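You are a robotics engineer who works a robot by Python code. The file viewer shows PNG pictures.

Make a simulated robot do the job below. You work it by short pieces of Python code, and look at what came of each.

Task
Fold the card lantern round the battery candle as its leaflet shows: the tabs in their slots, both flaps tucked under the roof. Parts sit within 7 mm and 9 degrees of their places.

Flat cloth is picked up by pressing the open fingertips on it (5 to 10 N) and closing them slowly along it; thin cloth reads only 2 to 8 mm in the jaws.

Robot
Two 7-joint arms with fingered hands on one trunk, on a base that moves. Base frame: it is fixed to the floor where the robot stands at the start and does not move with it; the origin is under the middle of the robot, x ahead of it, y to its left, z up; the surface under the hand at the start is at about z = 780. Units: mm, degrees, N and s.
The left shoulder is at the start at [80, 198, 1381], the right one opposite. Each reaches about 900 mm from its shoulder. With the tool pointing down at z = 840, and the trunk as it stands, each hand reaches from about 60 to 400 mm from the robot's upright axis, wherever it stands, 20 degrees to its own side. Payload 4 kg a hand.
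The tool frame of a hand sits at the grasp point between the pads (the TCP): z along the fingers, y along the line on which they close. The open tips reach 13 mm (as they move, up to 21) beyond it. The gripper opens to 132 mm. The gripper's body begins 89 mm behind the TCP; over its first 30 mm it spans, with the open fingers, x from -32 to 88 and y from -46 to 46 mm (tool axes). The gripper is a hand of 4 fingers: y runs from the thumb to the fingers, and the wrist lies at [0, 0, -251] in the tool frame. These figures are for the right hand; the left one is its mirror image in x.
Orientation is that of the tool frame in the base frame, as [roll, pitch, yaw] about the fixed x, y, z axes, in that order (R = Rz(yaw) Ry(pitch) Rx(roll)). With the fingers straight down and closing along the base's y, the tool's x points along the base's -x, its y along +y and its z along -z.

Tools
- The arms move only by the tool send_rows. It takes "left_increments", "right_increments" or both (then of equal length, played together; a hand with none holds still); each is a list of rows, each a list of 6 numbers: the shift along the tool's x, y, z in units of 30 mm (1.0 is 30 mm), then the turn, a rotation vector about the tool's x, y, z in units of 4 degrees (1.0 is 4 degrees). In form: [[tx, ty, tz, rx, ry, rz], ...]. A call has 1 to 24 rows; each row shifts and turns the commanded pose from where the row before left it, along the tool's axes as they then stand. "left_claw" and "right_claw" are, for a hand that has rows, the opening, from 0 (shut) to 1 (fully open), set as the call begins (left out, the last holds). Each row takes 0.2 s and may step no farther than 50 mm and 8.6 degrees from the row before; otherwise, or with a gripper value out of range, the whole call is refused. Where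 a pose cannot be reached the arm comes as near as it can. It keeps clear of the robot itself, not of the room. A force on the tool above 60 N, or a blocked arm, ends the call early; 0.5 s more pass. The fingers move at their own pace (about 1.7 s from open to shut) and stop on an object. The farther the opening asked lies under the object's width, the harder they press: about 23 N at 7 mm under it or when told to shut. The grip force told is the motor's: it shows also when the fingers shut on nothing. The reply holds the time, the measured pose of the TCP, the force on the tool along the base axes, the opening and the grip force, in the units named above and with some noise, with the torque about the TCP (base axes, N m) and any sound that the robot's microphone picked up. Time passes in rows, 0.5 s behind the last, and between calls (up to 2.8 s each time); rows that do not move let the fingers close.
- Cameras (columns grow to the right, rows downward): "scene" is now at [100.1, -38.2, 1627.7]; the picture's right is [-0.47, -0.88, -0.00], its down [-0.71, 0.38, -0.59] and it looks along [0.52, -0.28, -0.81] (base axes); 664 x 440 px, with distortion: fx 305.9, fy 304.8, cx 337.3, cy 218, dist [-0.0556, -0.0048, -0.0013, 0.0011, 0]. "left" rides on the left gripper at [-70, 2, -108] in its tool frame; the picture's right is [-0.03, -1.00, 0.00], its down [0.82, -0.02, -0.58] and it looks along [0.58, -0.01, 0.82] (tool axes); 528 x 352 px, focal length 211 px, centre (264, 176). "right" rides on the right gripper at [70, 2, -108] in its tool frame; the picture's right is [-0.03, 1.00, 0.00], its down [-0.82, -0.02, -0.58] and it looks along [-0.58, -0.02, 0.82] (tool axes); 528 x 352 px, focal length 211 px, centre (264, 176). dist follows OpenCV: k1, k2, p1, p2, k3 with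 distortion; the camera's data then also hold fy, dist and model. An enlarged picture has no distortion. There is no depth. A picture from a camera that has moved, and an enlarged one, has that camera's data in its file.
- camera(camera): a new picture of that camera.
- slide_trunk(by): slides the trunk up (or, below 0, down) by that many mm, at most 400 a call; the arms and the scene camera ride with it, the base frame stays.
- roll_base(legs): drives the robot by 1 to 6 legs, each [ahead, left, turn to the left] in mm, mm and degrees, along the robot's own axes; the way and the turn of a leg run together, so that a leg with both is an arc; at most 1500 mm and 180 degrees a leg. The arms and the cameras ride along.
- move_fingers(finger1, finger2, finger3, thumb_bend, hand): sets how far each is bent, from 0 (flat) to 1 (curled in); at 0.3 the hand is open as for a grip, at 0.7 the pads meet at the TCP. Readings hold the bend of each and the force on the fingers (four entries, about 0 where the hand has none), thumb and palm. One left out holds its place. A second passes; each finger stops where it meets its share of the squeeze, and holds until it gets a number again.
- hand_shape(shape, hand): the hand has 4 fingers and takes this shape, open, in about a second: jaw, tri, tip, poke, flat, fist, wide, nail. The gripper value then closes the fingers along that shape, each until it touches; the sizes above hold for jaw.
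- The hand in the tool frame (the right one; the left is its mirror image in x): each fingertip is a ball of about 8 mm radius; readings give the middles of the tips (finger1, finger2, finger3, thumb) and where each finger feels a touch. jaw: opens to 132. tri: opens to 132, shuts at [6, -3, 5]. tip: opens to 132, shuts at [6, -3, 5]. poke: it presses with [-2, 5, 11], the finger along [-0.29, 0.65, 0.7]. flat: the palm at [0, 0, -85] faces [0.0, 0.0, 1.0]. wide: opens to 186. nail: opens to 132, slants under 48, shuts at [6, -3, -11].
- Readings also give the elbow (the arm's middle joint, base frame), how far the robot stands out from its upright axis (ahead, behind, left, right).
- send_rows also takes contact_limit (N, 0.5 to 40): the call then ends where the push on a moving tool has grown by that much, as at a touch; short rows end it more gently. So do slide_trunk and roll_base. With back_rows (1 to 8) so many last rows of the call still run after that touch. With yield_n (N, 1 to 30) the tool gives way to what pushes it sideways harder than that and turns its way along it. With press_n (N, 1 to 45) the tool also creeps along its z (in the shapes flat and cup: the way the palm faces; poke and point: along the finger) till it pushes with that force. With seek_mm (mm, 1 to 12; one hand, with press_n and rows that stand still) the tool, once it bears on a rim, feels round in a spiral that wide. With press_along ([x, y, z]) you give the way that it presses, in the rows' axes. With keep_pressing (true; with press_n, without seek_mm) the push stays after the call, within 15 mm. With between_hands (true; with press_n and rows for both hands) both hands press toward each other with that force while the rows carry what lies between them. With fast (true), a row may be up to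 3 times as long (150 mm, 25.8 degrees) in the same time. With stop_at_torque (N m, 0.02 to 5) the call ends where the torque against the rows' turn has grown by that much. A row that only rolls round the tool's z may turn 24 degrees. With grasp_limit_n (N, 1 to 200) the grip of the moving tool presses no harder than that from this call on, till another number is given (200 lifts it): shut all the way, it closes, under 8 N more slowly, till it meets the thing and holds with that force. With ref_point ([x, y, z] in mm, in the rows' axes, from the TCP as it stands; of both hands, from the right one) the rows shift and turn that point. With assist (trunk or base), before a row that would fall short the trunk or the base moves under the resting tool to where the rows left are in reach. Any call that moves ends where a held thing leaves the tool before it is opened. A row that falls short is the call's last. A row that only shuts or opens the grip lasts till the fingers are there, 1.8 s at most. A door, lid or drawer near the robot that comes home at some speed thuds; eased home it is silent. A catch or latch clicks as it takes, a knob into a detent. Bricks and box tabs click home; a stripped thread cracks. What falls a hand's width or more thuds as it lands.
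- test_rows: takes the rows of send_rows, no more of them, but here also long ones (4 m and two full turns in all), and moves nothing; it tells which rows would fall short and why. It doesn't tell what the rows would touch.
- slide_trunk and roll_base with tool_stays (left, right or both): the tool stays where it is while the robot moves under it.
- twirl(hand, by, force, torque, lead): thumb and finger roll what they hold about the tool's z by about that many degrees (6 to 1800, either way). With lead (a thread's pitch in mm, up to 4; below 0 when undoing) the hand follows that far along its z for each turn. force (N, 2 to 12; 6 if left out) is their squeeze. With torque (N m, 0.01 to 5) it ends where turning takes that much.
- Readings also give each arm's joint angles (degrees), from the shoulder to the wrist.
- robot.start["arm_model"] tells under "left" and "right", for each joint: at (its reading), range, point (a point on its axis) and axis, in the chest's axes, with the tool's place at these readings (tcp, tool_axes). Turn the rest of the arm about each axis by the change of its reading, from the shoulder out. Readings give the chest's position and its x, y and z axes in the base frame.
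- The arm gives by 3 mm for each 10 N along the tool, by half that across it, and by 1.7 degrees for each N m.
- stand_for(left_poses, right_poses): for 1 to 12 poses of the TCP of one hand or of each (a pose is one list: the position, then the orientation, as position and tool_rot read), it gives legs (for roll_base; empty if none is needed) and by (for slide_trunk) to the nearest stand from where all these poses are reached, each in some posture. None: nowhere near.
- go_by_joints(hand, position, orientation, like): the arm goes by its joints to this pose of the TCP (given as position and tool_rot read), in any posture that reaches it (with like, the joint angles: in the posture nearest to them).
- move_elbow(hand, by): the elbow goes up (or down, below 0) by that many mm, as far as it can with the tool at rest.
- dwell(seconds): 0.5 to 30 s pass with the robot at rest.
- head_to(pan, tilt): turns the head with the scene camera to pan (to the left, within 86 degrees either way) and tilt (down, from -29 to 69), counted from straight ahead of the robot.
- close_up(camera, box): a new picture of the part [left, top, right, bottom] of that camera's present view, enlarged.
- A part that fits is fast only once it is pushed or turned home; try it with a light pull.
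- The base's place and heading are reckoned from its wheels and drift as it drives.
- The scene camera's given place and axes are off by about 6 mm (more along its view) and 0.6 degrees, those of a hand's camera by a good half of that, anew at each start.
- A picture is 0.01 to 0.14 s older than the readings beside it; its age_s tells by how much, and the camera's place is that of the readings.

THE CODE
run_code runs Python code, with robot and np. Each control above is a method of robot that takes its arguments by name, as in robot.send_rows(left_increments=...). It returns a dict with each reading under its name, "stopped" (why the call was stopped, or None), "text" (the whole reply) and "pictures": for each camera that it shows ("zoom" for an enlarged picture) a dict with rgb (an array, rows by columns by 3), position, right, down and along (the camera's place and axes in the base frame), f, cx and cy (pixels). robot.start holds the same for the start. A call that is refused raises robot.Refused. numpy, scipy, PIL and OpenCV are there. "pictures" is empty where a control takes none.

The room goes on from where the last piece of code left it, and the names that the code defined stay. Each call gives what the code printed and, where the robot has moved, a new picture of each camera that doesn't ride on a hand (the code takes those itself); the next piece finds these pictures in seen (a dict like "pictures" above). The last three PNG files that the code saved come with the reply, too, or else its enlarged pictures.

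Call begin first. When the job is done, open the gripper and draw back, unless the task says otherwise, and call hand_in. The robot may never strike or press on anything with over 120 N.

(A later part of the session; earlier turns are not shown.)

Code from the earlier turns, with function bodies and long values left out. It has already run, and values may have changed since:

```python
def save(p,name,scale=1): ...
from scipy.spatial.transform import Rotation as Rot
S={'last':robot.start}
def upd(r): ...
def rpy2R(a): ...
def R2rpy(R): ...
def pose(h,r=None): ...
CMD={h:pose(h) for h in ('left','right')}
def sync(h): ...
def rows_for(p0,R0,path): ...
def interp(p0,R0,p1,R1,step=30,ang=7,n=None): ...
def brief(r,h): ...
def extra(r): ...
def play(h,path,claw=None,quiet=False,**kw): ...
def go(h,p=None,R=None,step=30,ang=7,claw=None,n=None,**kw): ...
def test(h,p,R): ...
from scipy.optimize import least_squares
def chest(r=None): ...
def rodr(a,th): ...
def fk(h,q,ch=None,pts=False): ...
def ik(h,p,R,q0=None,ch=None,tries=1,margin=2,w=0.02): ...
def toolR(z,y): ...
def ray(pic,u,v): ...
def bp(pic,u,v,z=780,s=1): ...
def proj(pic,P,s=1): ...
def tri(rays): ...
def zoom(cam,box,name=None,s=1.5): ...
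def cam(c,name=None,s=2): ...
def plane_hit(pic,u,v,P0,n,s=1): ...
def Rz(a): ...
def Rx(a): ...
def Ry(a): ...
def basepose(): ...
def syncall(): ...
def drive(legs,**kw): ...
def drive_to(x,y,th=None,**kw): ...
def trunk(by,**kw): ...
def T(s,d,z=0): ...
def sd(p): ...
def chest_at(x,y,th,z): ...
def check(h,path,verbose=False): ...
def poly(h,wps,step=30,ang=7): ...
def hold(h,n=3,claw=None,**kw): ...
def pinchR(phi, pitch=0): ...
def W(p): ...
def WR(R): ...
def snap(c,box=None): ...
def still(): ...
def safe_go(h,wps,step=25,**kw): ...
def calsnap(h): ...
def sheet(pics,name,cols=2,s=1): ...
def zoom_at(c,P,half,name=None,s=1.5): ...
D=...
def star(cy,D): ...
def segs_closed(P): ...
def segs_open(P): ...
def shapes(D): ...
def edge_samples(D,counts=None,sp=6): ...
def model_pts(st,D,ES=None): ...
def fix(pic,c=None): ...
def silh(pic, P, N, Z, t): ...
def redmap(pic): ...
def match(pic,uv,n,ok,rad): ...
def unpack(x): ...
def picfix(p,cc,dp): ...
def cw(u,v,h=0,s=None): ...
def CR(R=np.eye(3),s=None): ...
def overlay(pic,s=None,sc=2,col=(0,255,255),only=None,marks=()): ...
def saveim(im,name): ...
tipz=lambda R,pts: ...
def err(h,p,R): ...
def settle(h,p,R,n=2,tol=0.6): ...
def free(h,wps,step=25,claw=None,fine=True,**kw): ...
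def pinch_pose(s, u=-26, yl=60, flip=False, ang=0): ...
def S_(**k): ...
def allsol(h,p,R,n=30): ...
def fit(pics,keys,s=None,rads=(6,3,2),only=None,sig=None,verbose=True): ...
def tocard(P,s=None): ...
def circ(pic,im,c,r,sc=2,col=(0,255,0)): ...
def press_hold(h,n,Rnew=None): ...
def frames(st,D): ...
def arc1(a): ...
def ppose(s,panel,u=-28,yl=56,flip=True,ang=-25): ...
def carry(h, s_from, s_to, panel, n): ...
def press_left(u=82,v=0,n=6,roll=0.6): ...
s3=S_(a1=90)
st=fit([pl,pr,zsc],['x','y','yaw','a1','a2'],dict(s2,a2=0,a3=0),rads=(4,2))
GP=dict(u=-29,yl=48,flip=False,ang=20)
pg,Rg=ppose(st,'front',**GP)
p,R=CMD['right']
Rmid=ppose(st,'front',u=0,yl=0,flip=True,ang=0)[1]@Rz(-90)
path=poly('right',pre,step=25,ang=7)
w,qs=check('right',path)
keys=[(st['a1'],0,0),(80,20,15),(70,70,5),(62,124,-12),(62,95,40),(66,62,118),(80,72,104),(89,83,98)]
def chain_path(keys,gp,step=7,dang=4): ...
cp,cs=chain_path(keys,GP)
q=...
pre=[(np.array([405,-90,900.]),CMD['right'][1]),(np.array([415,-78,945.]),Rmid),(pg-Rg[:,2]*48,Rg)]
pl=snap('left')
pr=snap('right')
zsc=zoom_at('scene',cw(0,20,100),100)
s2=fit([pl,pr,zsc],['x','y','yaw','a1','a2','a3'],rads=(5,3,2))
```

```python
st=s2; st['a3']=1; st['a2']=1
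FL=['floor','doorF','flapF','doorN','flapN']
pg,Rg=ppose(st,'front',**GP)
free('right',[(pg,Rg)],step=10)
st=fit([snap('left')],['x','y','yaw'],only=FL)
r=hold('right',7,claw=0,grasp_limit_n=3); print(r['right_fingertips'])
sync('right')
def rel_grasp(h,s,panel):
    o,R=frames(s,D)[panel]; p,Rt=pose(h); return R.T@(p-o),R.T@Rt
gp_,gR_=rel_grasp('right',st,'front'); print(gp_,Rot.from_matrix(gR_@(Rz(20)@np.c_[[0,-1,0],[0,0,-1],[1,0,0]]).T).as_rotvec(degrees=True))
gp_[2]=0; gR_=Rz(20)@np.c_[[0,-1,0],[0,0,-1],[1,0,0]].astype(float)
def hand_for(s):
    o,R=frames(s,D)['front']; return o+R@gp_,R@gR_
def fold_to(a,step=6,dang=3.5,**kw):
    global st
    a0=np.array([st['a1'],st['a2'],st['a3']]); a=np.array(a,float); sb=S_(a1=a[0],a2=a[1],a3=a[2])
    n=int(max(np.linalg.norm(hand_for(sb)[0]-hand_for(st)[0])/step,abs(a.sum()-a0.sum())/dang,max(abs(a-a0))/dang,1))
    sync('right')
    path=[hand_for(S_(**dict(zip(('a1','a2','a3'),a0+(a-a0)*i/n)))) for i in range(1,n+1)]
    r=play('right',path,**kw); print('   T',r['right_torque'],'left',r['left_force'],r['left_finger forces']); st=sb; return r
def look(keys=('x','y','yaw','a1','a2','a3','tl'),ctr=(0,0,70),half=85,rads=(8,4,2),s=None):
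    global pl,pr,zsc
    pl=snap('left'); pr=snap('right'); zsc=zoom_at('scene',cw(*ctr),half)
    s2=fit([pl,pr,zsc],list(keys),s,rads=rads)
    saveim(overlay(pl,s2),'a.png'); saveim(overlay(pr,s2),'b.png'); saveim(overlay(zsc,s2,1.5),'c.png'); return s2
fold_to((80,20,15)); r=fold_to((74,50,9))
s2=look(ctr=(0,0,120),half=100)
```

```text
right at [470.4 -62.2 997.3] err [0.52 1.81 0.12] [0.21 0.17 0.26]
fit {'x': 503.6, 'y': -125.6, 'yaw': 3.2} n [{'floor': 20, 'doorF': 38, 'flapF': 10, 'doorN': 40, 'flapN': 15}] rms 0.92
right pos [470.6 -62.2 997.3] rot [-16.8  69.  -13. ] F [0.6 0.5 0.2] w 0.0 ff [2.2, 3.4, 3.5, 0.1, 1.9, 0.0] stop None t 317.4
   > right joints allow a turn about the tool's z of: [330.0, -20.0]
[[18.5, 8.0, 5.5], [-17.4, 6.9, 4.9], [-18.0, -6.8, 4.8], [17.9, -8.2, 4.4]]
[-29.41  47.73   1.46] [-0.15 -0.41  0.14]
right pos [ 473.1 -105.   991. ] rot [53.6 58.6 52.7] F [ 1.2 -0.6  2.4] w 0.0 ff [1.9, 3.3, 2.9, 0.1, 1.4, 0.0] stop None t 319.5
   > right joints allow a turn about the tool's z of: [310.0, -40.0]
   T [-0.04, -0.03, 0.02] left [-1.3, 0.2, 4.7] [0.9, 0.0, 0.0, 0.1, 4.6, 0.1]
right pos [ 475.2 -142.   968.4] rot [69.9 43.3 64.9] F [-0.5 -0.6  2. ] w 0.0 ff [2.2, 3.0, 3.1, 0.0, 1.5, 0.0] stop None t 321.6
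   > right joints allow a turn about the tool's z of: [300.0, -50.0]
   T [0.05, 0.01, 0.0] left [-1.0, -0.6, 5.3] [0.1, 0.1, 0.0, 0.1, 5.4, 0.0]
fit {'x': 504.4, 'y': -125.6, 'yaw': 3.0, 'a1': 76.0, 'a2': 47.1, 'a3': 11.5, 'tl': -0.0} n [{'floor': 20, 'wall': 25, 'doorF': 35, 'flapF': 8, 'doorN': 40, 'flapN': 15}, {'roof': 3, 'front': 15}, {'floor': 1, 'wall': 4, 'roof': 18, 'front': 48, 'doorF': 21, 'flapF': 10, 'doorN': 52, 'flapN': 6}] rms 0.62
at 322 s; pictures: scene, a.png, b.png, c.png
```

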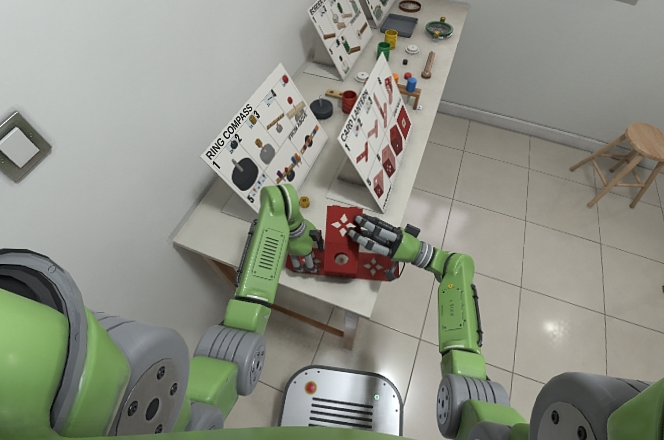

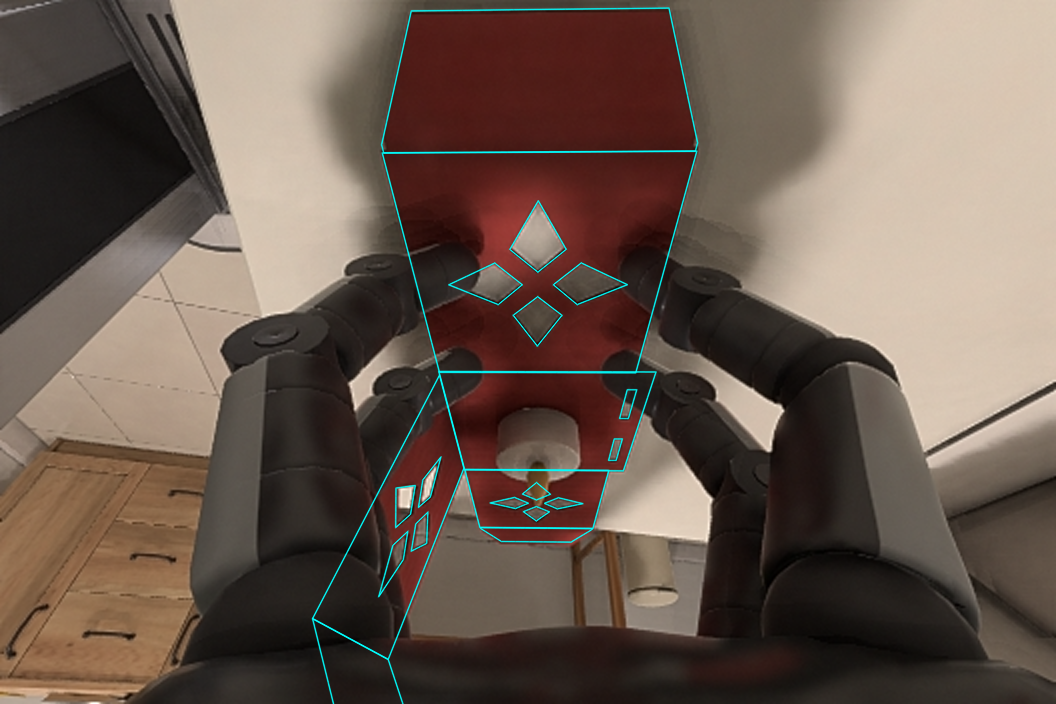

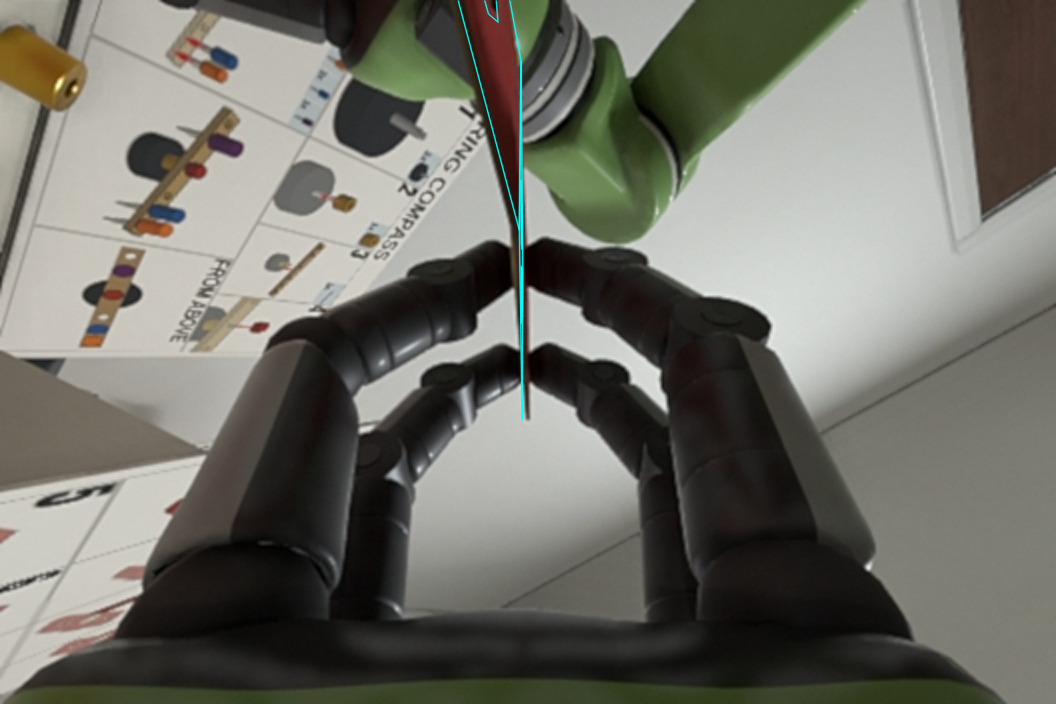

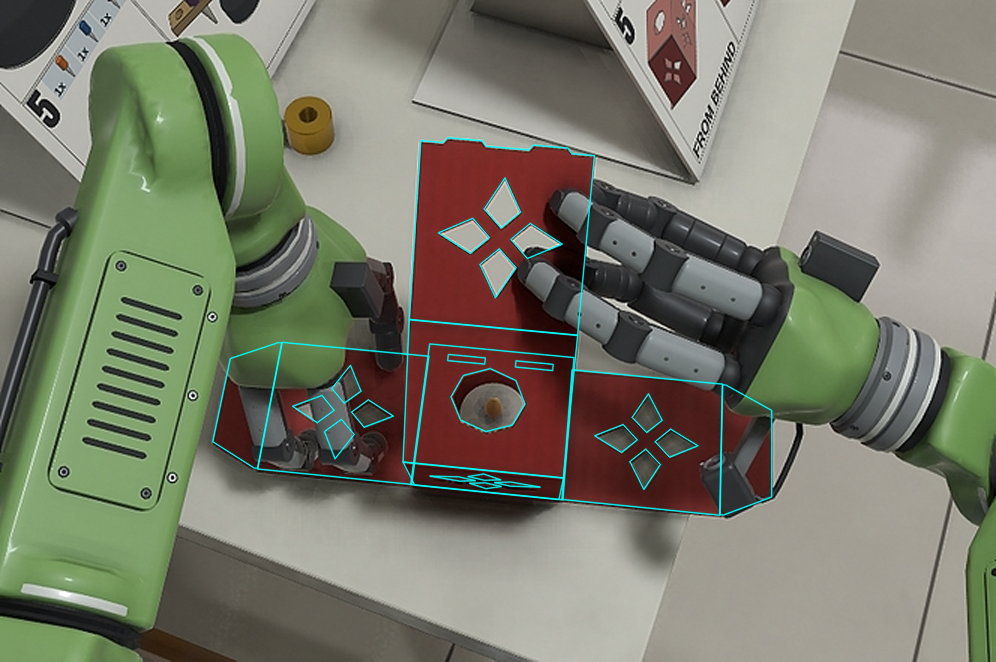

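```python
st.update({k:s2[k] for k in ('x','y','yaw')})
r=fold_to((68,85,0)); r=fold_to((62,126,-12))
s2=look(ctr=(0,0,60),half=100)
```

```text
right pos [ 476.2 -169.1  920.4] rot [80.3 25.2 70.9] F [0.9 0.4 0.6] w 0.0 ff [2.5, 2.7, 3.3, 0.0, 1.5, 0.0] stop None t 324.1
   > right joints allow a turn about the tool's z of: [290.0, -60.0]
   T [0.02, -0.04, 0.03] left [0.0, -0.7, 4.2] [2.1, 0.0, 0.0, 0.0, 3.1, 0.0]
right pos [ 477.  -174.1  851.2] rot [88.4  3.5 72.9] F [-0.3  0.1  1.2] w 0.0 ff [3.8, 2.3, 4.0, 0.1, 0.9, 0.0] stop None t 326.9
   > right joints allow a turn about the tool's z of: [280.0, -80.0]
   T [0.1, -0.05, 0.0] left [0.4, 0.4, 7.1] [2.7, 0.0, 0.0, 0.0, 4.6, 0.1]
fit {'x': 504.5, 'y': -124.6, 'yaw': 2.8, 'a1': 64.2, 'a2': 123.8, 'a3': -9.4, 'tl': 0.3} n [{'floor': 18, 'wall': 19, 'roof': 13, 'front': 9, 'doorF': 33, 'flapF': 8, 'doorN': 33, 'flapN': 9}, {'floor': 2, 'roof': 2, 'front': 4, 'doorF': 3, 'doorN': 3}, {'floor': 2, 'wall': 13, 'roof': 4, 'front': 45, 'doorF': 23, 'flapF': 10, 'doorN': 26, 'flapN': 6}] rms 0.61
at 327 s; pictures: scene, a.png, b.png, c.png
```

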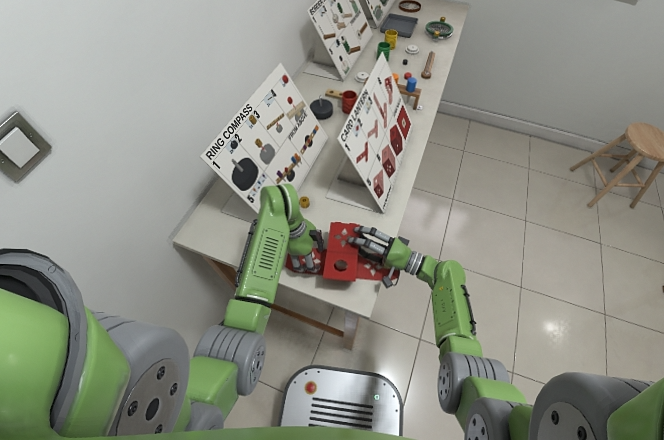

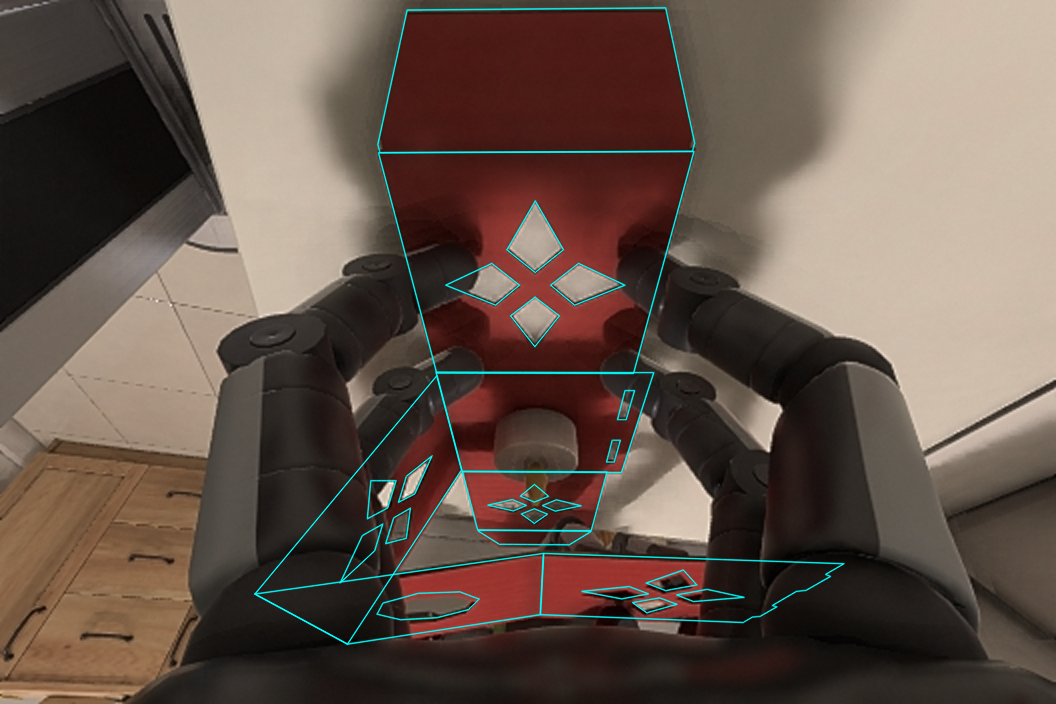

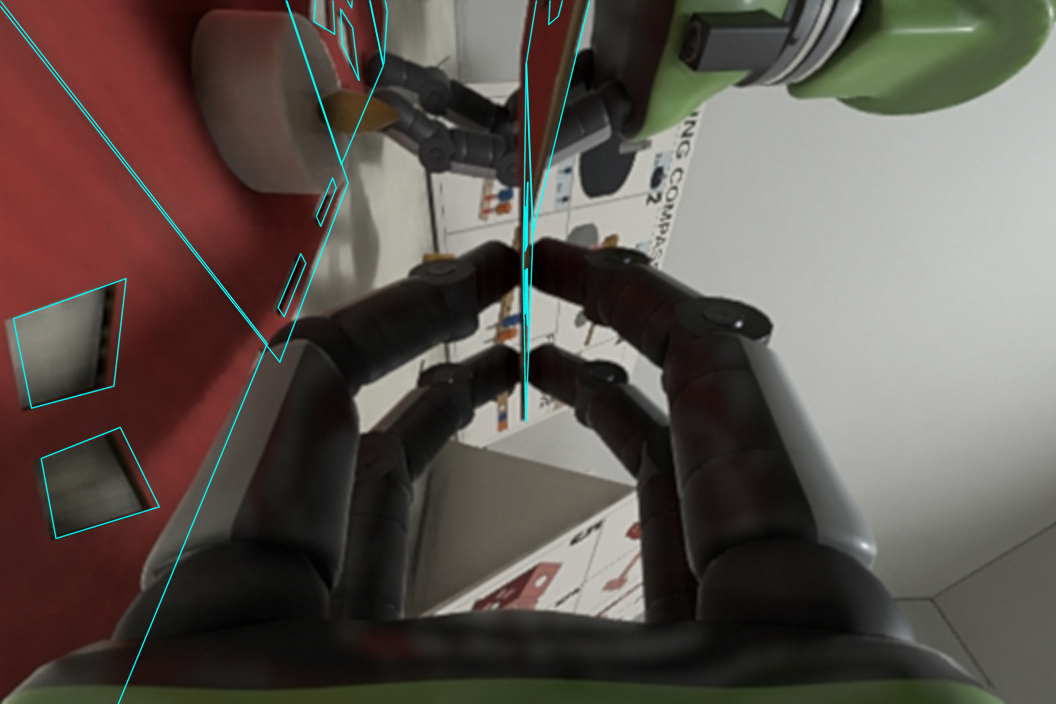

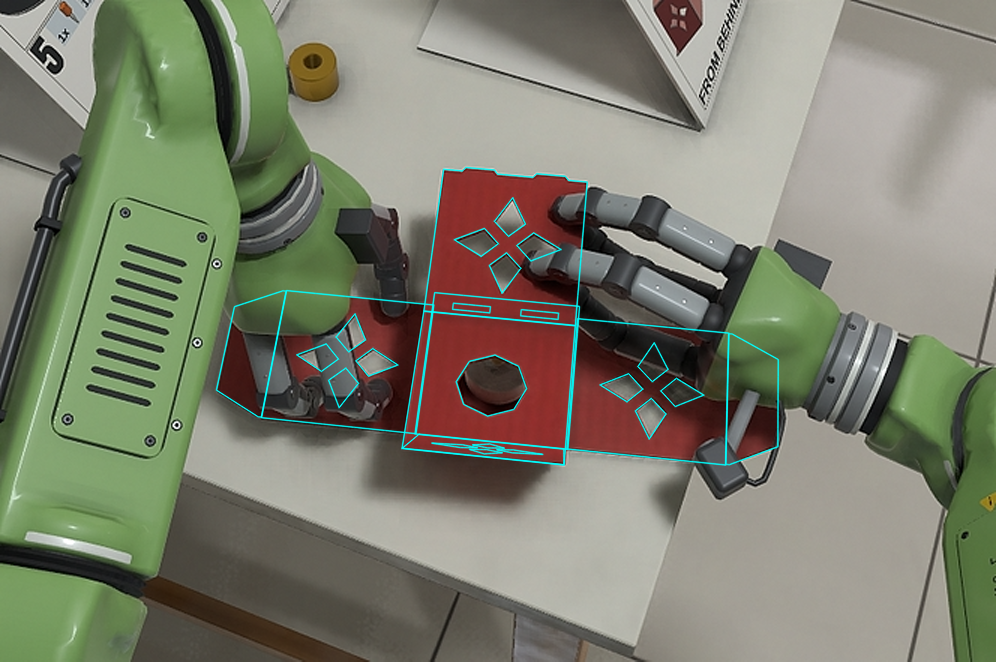

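```python
st.update({k:s2[k] for k in ('x','y','yaw')})
r=fold_to((63,97,40)); r=fold_to((66,72,95)); r=fold_to((67,62,120))
s2=look(ctr=(0,0,80),half=100)
```

```text
right pos [ 477.8 -167.2  871.5] rot [ 97.3 -18.4  71.6] F [ 0.4 -0.3  0.2] w 0.0 ff [1.1, 4.0, 2.1, 0.1, 3.2, 0.0] stop None t 330.2
   > right joints allow a turn about the tool's z of: [250.0, -110.0]
   T [-0.06, 0.03, -0.01] left [-1.6, -0.3, 6.2] [3.3, 0.0, 0.0, 0.0, 3.0, 0.0]
right pos [ 475.6 -141.   876.6] rot [114.3 -48.6  61.8] F [0.  0.2 0.2] w 0.1 ff [1.2, 3.6, 2.3, 0.0, 2.6, 0.1] stop None t 333.7
   > right joints allow a turn about the tool's z of: [210.0, -160.0]
   T [-0.05, 0.04, -0.02] left [0.7, 0.2, 5.0] [1.7, 0.0, 0.0, 0.0, 3.4, 0.0]
right pos [ 475.3 -119.6  881.6] rot [132.1 -61.2  46.8] F [ 1.  -0.7  0.1] w 0.1 ff [1.4, 3.6, 2.2, 0.0, 2.8, 0.1] stop None t 335.6
   > right joints allow a turn about the tool's z of: [190.0, -180.0]
   T [-0.01, 0.01, 0.0] left [-0.5, -0.1, 5.7] [1.4, 0.1, 0.0, 0.0, 3.3, 0.0]
fit {'x': 504.0, 'y': -121.3, 'yaw': 1.3, 'a1': 67.2, 'a2': 62.2, 'a3': 117.0, 'tl': 0.8} n [{'floor': 19, 'wall': 16, 'front': 10, 'doorF': 34, 'flapF': 8, 'doorN': 39, 'flapN': 13}, {'floor': 14, 'wall': 3, 'roof': 27, 'front': 18, 'doorF': 5, 'flapF': 2, 'doorN': 20}, {'floor': 9, 'wall': 10, 'roof': 13, 'front': 24, 'doorF': 22, 'flapF': 10, 'doorN': 31, 'flapN': 7}] rms 0.85
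at 336 s; pictures: scene, a.png, b.png, c.png
```

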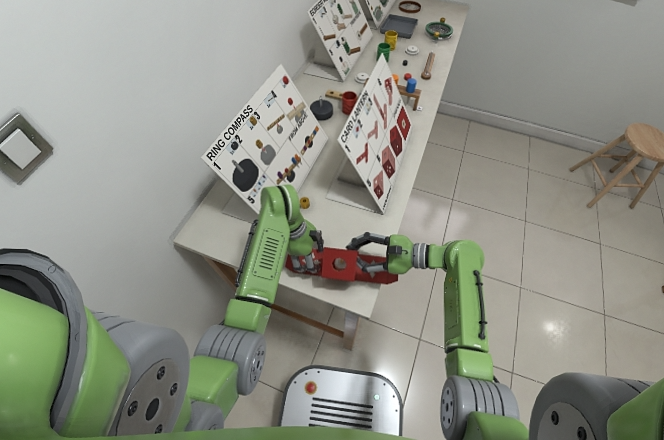

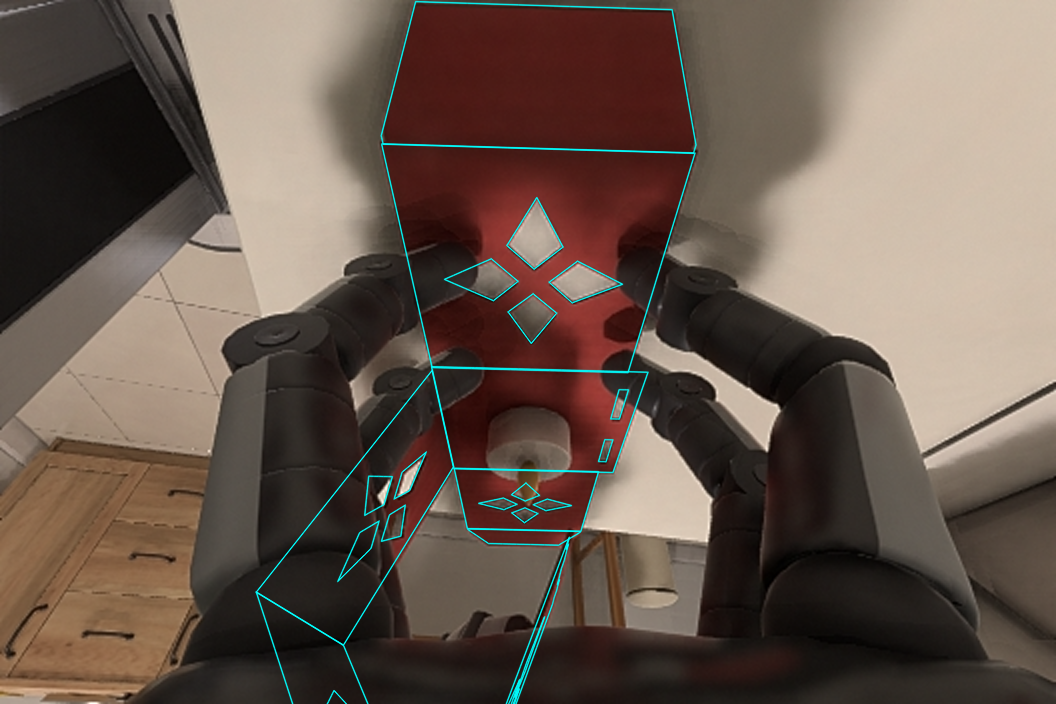

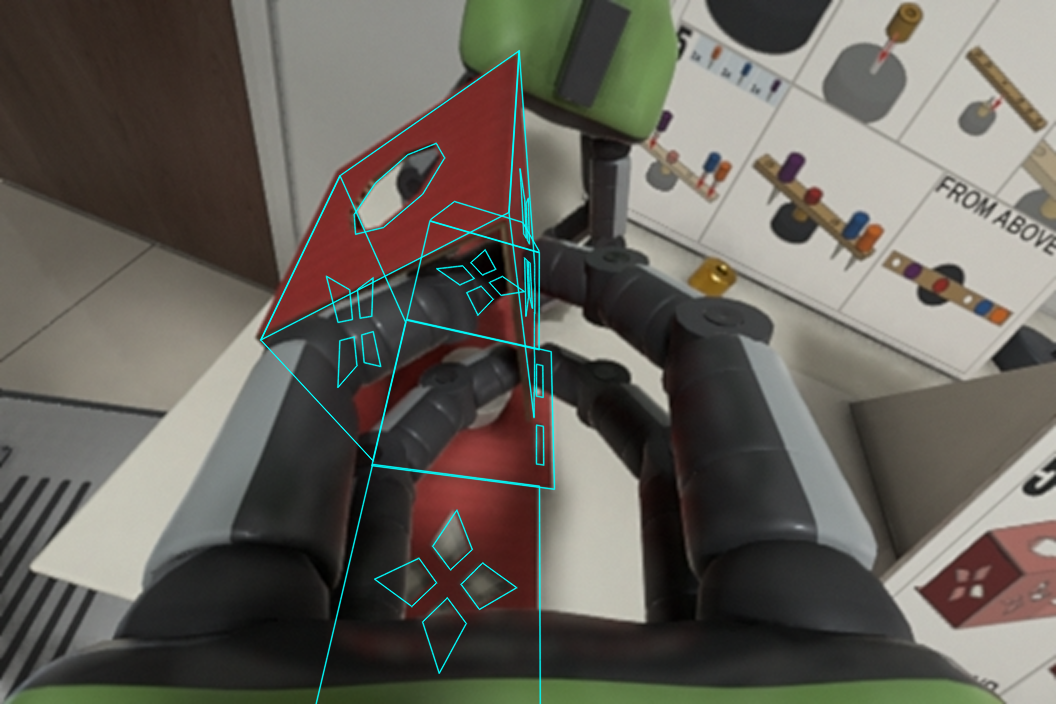

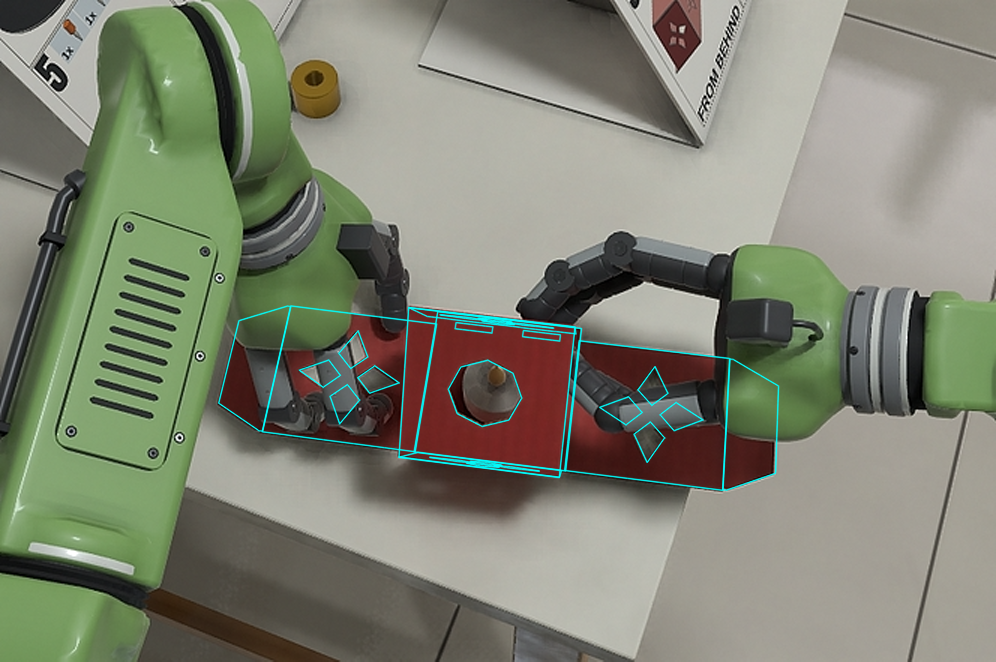

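```python
def chain_ik(v,h,tot=270):
    def f(a):
        o,R=frames(S_(a1=a[0],a2=a[1],a3=tot-a[0]-a[1],tl=0),D)['front']; t=tocard(o+R@[0,D['H3']+D['tab'],0]); return [t[1]-v,t[2]-h]
    a=least_squares(f,[85,80]).x; return (a[0],a[1],tot-a[0]-a[1])
def tipof(s):
    o,R=frames(s,D)['front']; of,Rf=frames(s,D)['floor']; return Rf.T@(o+R@[0,D['H3']+D['tab'],0]-of)
st.update({k:s2[k] for k in ('x','y','yaw')})
print(rel_grasp('right',s2,'front')[0],gp_)
r=fold_to((80,70,106)); st.update({k:v for k,v in fit([snap('left')],['x','y','yaw'],only=FL).items() if k in('x','y','yaw')})
a=chain_ik(D['slot'],10); print(a); r=fold_to(a)
s2=look(ctr=(0,0,40),half=70); print('tip',tipof(s2),rel_grasp('right',s2,'front')[0])
zl=zoom_at('left',cw(0,-40,5),50,'c.png',2)
```

```text
[-30.06  49.05  -0.3 ] [-29.41  47.73   0.  ]
right pos [ 475.4 -149.4  861.6] rot [143.9 -66.1  35.5] F [0.1 0.1 0.2] w 0.5 ff [1.6, 3.3, 2.3, 0.0, 2.4, 0.0] stop None t 337.2
   > right joints allow a turn about the tool's z of: [180.0, -180.0]
   T [0.0, 0.03, 0.07] left [1.1, 0.5, 6.8] [2.9, 0.0, 0.0, 0.0, 3.7, 0.0]
fit {'x': 503.8, 'y': -121.8, 'yaw': 1.4} n [{'floor': 20, 'doorF': 36, 'flapF': 8, 'doorN': 39, 'flapN': 14}] rms 0.87
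(np.float64(89.23028115898367), np.float64(83.06699415541678), np.float64(97.70272468559955))
right pos [ 475.1 -161.5  833.6] rot [-179.5  -69.6    0.9] F [ 0.2 -0.4  0. ] w 0.2 ff [1.8, 3.0, 2.6, 0.0, 2.3, 0.0] stop None t 338.7
   > right joints allow a turn about the tool's z of: [170.0, -190.0]
   T [-0.01, -0.05, 0.01] left [-1.2, 0.0, 4.4] [1.4, 0.0, 0.0, 0.0, 3.6, 0.0]
fit {'x': 504.3, 'y': -121.2, 'yaw': 1.2, 'a1': 90.1, 'a2': 82.0, 'a3': 100.0, 'tl': 0.6} n [{'floor': 1, 'wall': 23, 'roof': 1, 'front': 15, 'doorF': 37, 'flapF': 8, 'doorN': 34, 'flapN': 10}, {'floor': 9, 'wall': 21, 'roof': 22, 'front': 3, 'doorF': 13, 'doorN': 14}, {'floor': 1, 'roof': 12, 'front': 19, 'doorF': 26, 'flapF': 10, 'doorN': 29, 'flapN': 13}] rms 0.74
tip [ -0.   -38.18  10.33] [-30.6   47.39   0.06]
at 339 s; pictures: scene, a.png, b.png, c.png
```

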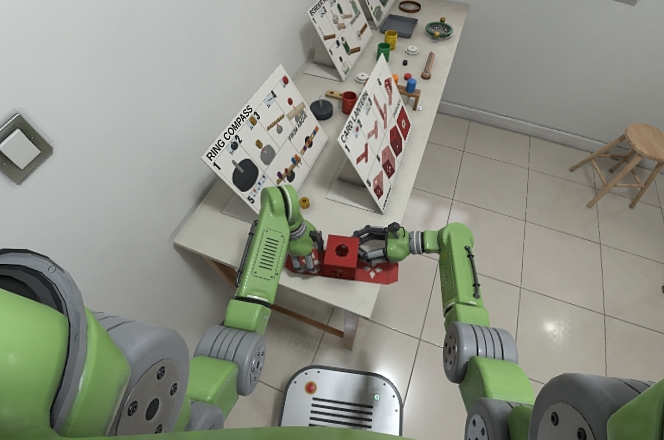

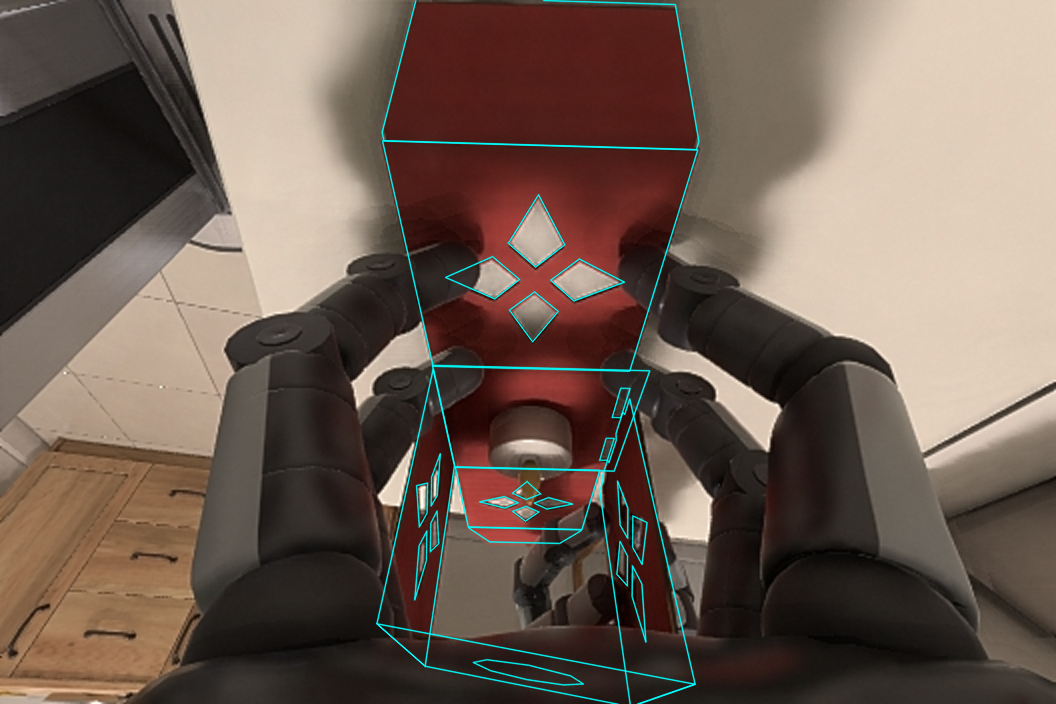

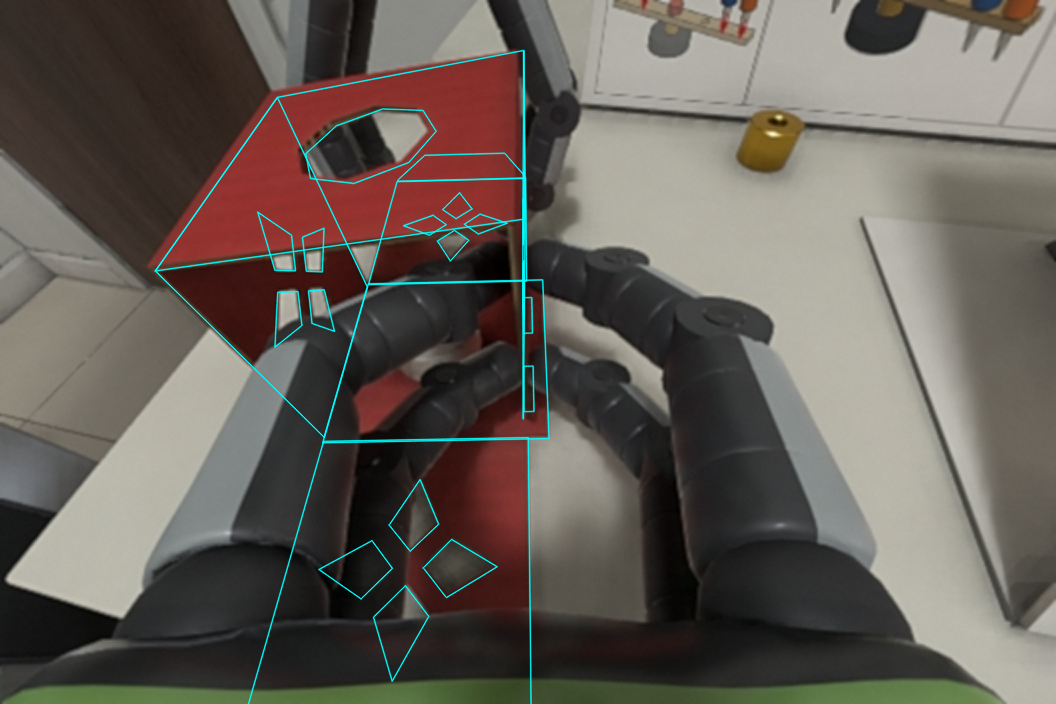

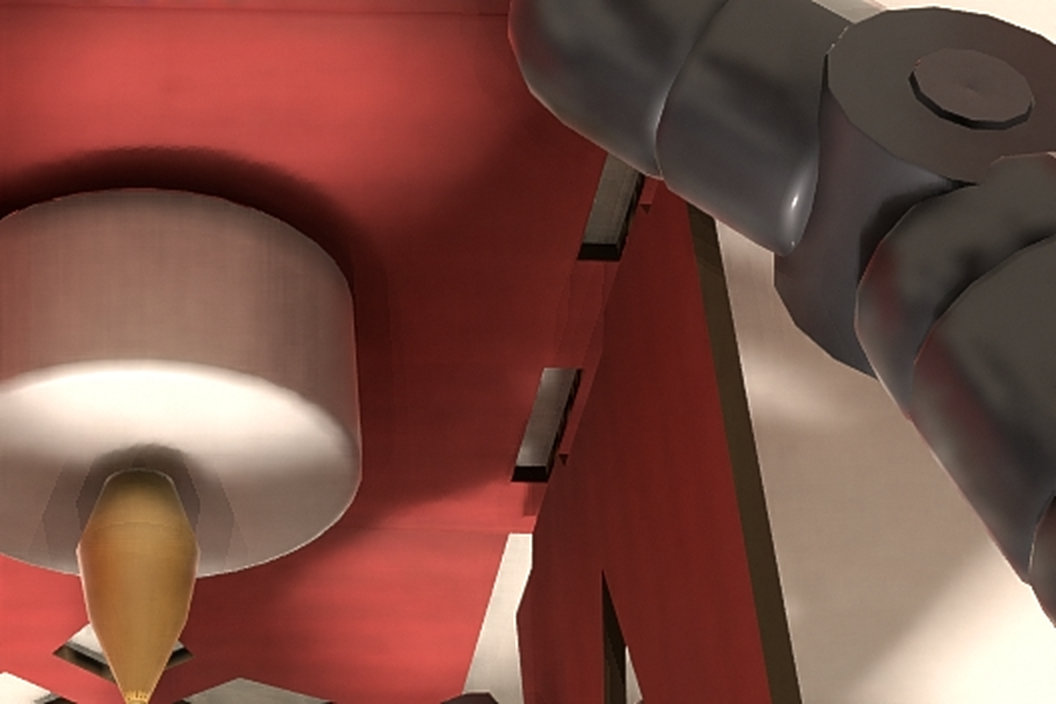

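```python
st.update({k:s2[k] for k in ('x','y','yaw')})
def nudge(h,du=0,dv=0,dh=0,step=1.5,**kw):
    p,R=CMD[h]; return go(h,p+CR()@np.array([du,dv,dh],float),step=step,**kw)
r=nudge('right',0,-1.6,-6)
s2=look(ctr=(0,0,40),half=70,s=dict(s2,a2=86,a3=95)); print('tip',tipof(s2))
zl=zoom_at('left',cw(0,-40,5),50,'a.png',2); zr=zoom_at('right',cw(-25,-40,5),50,'b.png',2)
```

```text
right pos [ 474.5 -163.8  827.8] rot [-179.9  -69.7    1.1] F [ 1.6 -0.7  0.8] w 0.2 ff [1.8, 3.0, 2.6, 0.0, 2.1, 0.0] stop None t 340.2
   > right joints allow a turn about the tool's z of: [170.0, -190.0]
fit {'x': 504.2, 'y': -121.0, 'yaw': 1.0, 'a1': 91.5, 'a2': 84.6, 'a3': 95.6, 'tl': 0.5} n [{'floor': 1, 'wall': 23, 'roof': 1, 'front': 13, 'doorF': 34, 'flapF': 8, 'doorN': 29, 'flapN': 10}, {'floor': 8, 'wall': 22, 'roof': 22, 'front': 1, 'doorF': 16, 'doorN': 10}, {'wall': 1, 'roof': 12, 'front': 14, 'doorF': 26, 'flapF': 10, 'doorN': 33, 'flapN': 14}] rms 0.82
tip [  0.   -41.58   4.56]
at 340 s; pictures: scene, c.png, a.png, b.png
```

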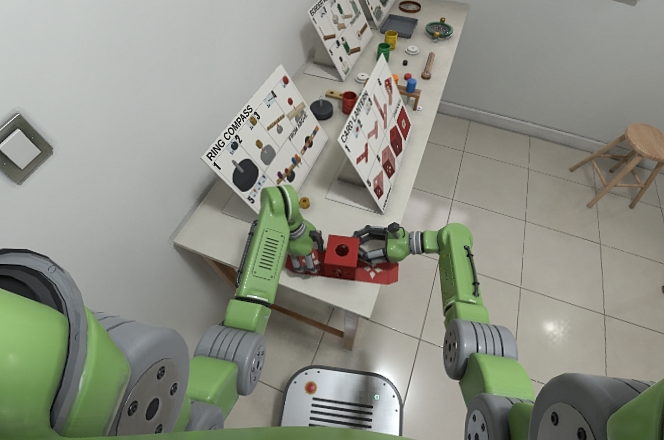

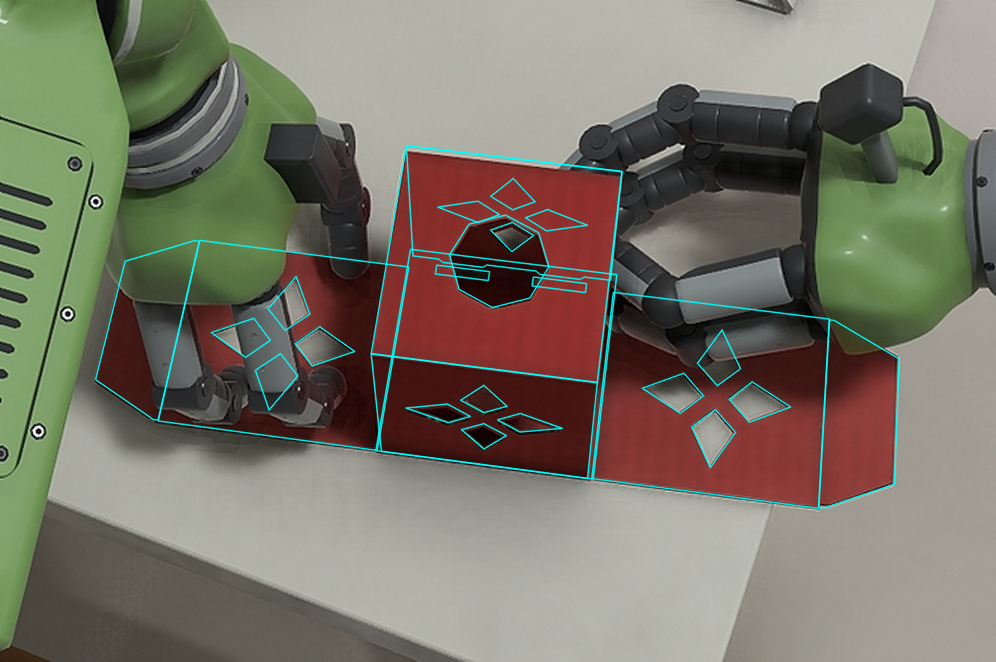

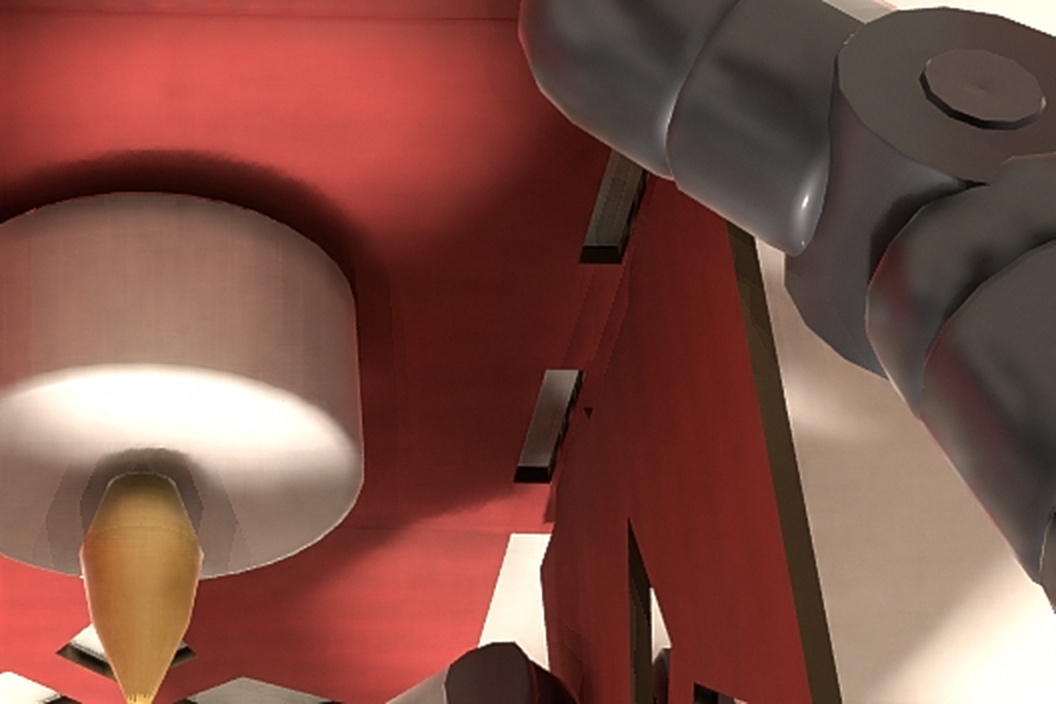

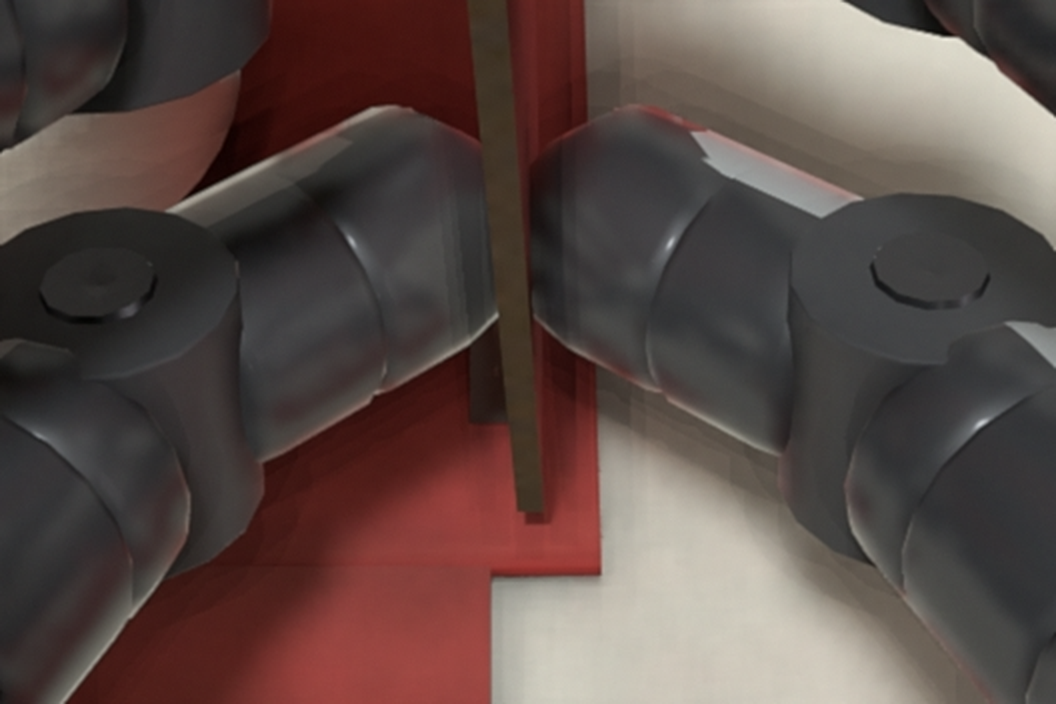

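```python
r=nudge('right',0,2.0,-1)
zl=zoom_at('left',cw(0,-40,5),50,'a.png',2); zr=zoom_at('right',cw(-25,-40,5),50,'b.png',2)
```

```text
right pos [ 474.2 -161.8  825.9] rot [-180.   -69.7    1.1] F [ 1.9  0.  -0.4] w 0.3 ff [1.8, 3.4, 2.9, 0.0, 2.4, 0.1] stop None t 341.1
   > right joints allow a turn about the tool's z of: [170.0, -190.0]
at 341 s; pictures: scene, a.png, b.png
```

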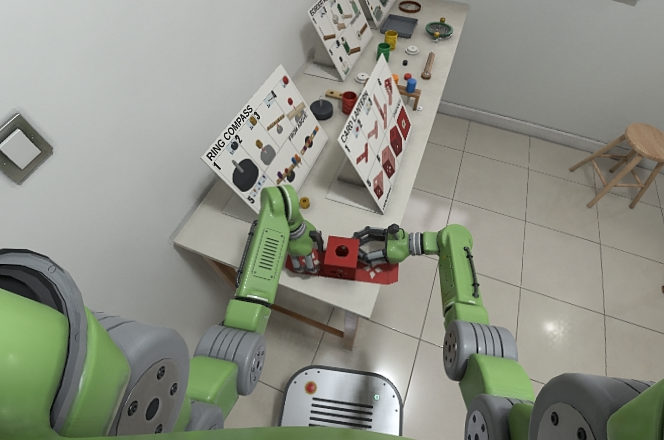

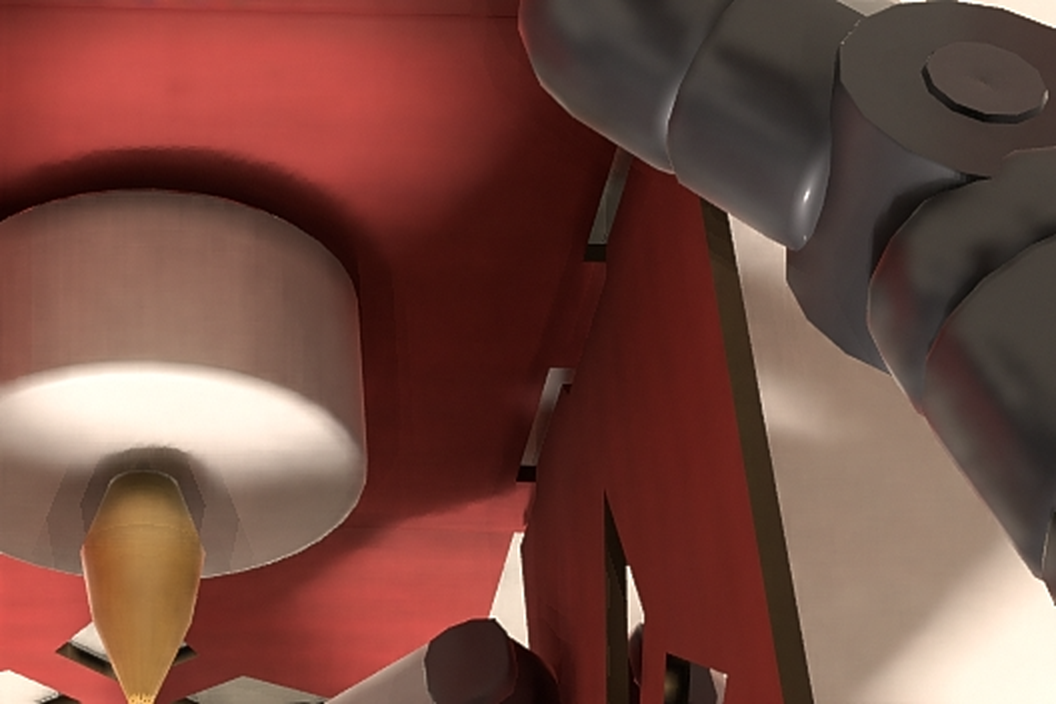

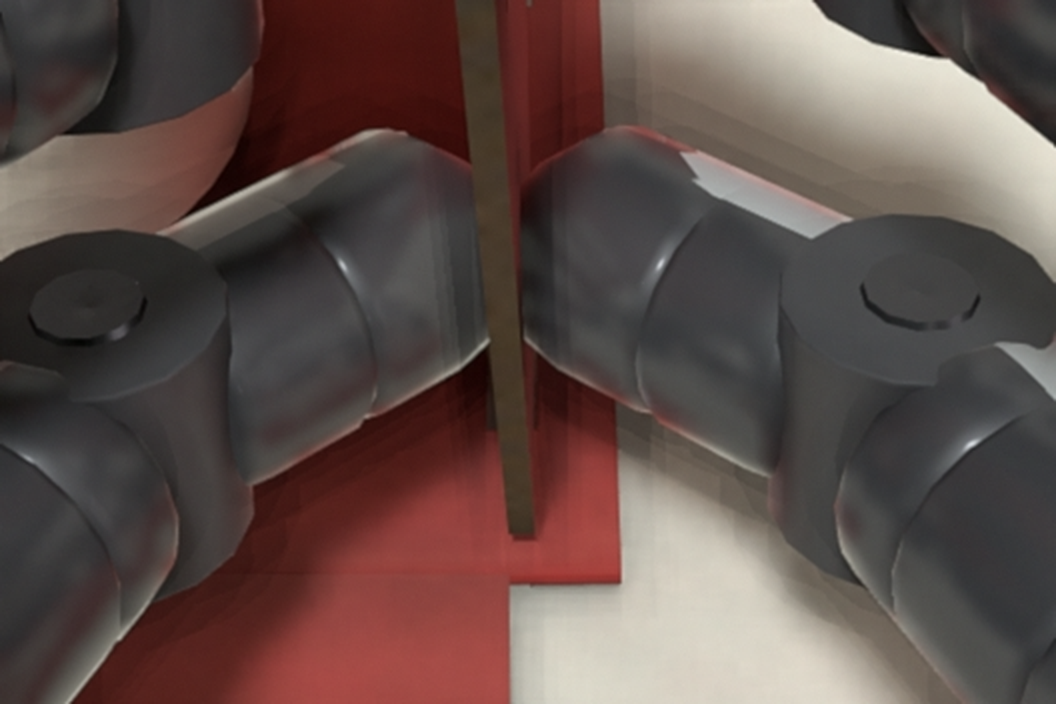

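```python
r=nudge('right',0,0.2,-7,step=0.7,contact_limit=4)
print(r['text'][-600:])
zl=zoom_at('left',cw(0,-40,5),50,'a.png',2); zr=zoom_at('right',cw(-25,-40,5),50,'b.png',2)
```

```text
right pos [ 473.4 -161.6  821.8] rot [179.9 -69.9   1.2] F [0.5 0.2 2.9] w 0.3 ff [2.3, 3.3, 3.1, 0.1, 2.0, 0.0] stop stopped in row 9 (right hand): the force on the tool changed by as much as was asked; the commanded pose now lies on the row's line, as far along as the tool got t 343.4
   > right joints allow a turn about the tool's z of: [170.0, -190.0]
   > heard: click, click
   > stopped in row 9 (right hand): the force on the tool changed by as much as was asked; the commanded pose now lies on the row's line, as far along as the tool got
4, 38.3, 102.6, -103.7, 13.7]
right_elbow: [246.9, 112.7, 1042.8]
right joints allow a turn about the tool's z of: [170.0, -190.0]
trunk travel left (down, up): [-743.0, 97.0]
robot x, y, heading: [443.0, 318.9, -88.3]
stands out: [532.0, 275.0, 275.0, 275.0]
chest position: [445.1, 318.4, 1333.1]
chest axes: [[0.0297, -0.9996, -0.0011], [0.9996, 0.0297, 0.0001], [-0.0001, -0.0011, 1.0]]
head pan, tilt: [8.1, 58.0]
heard: click, click
stopped in row 9 (right hand): the force on the tool changed by as much as was asked; the commanded pose now lies on the row's line, as far along as the tool got
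at 343 s; pictures: scene, a.png, b.png
```

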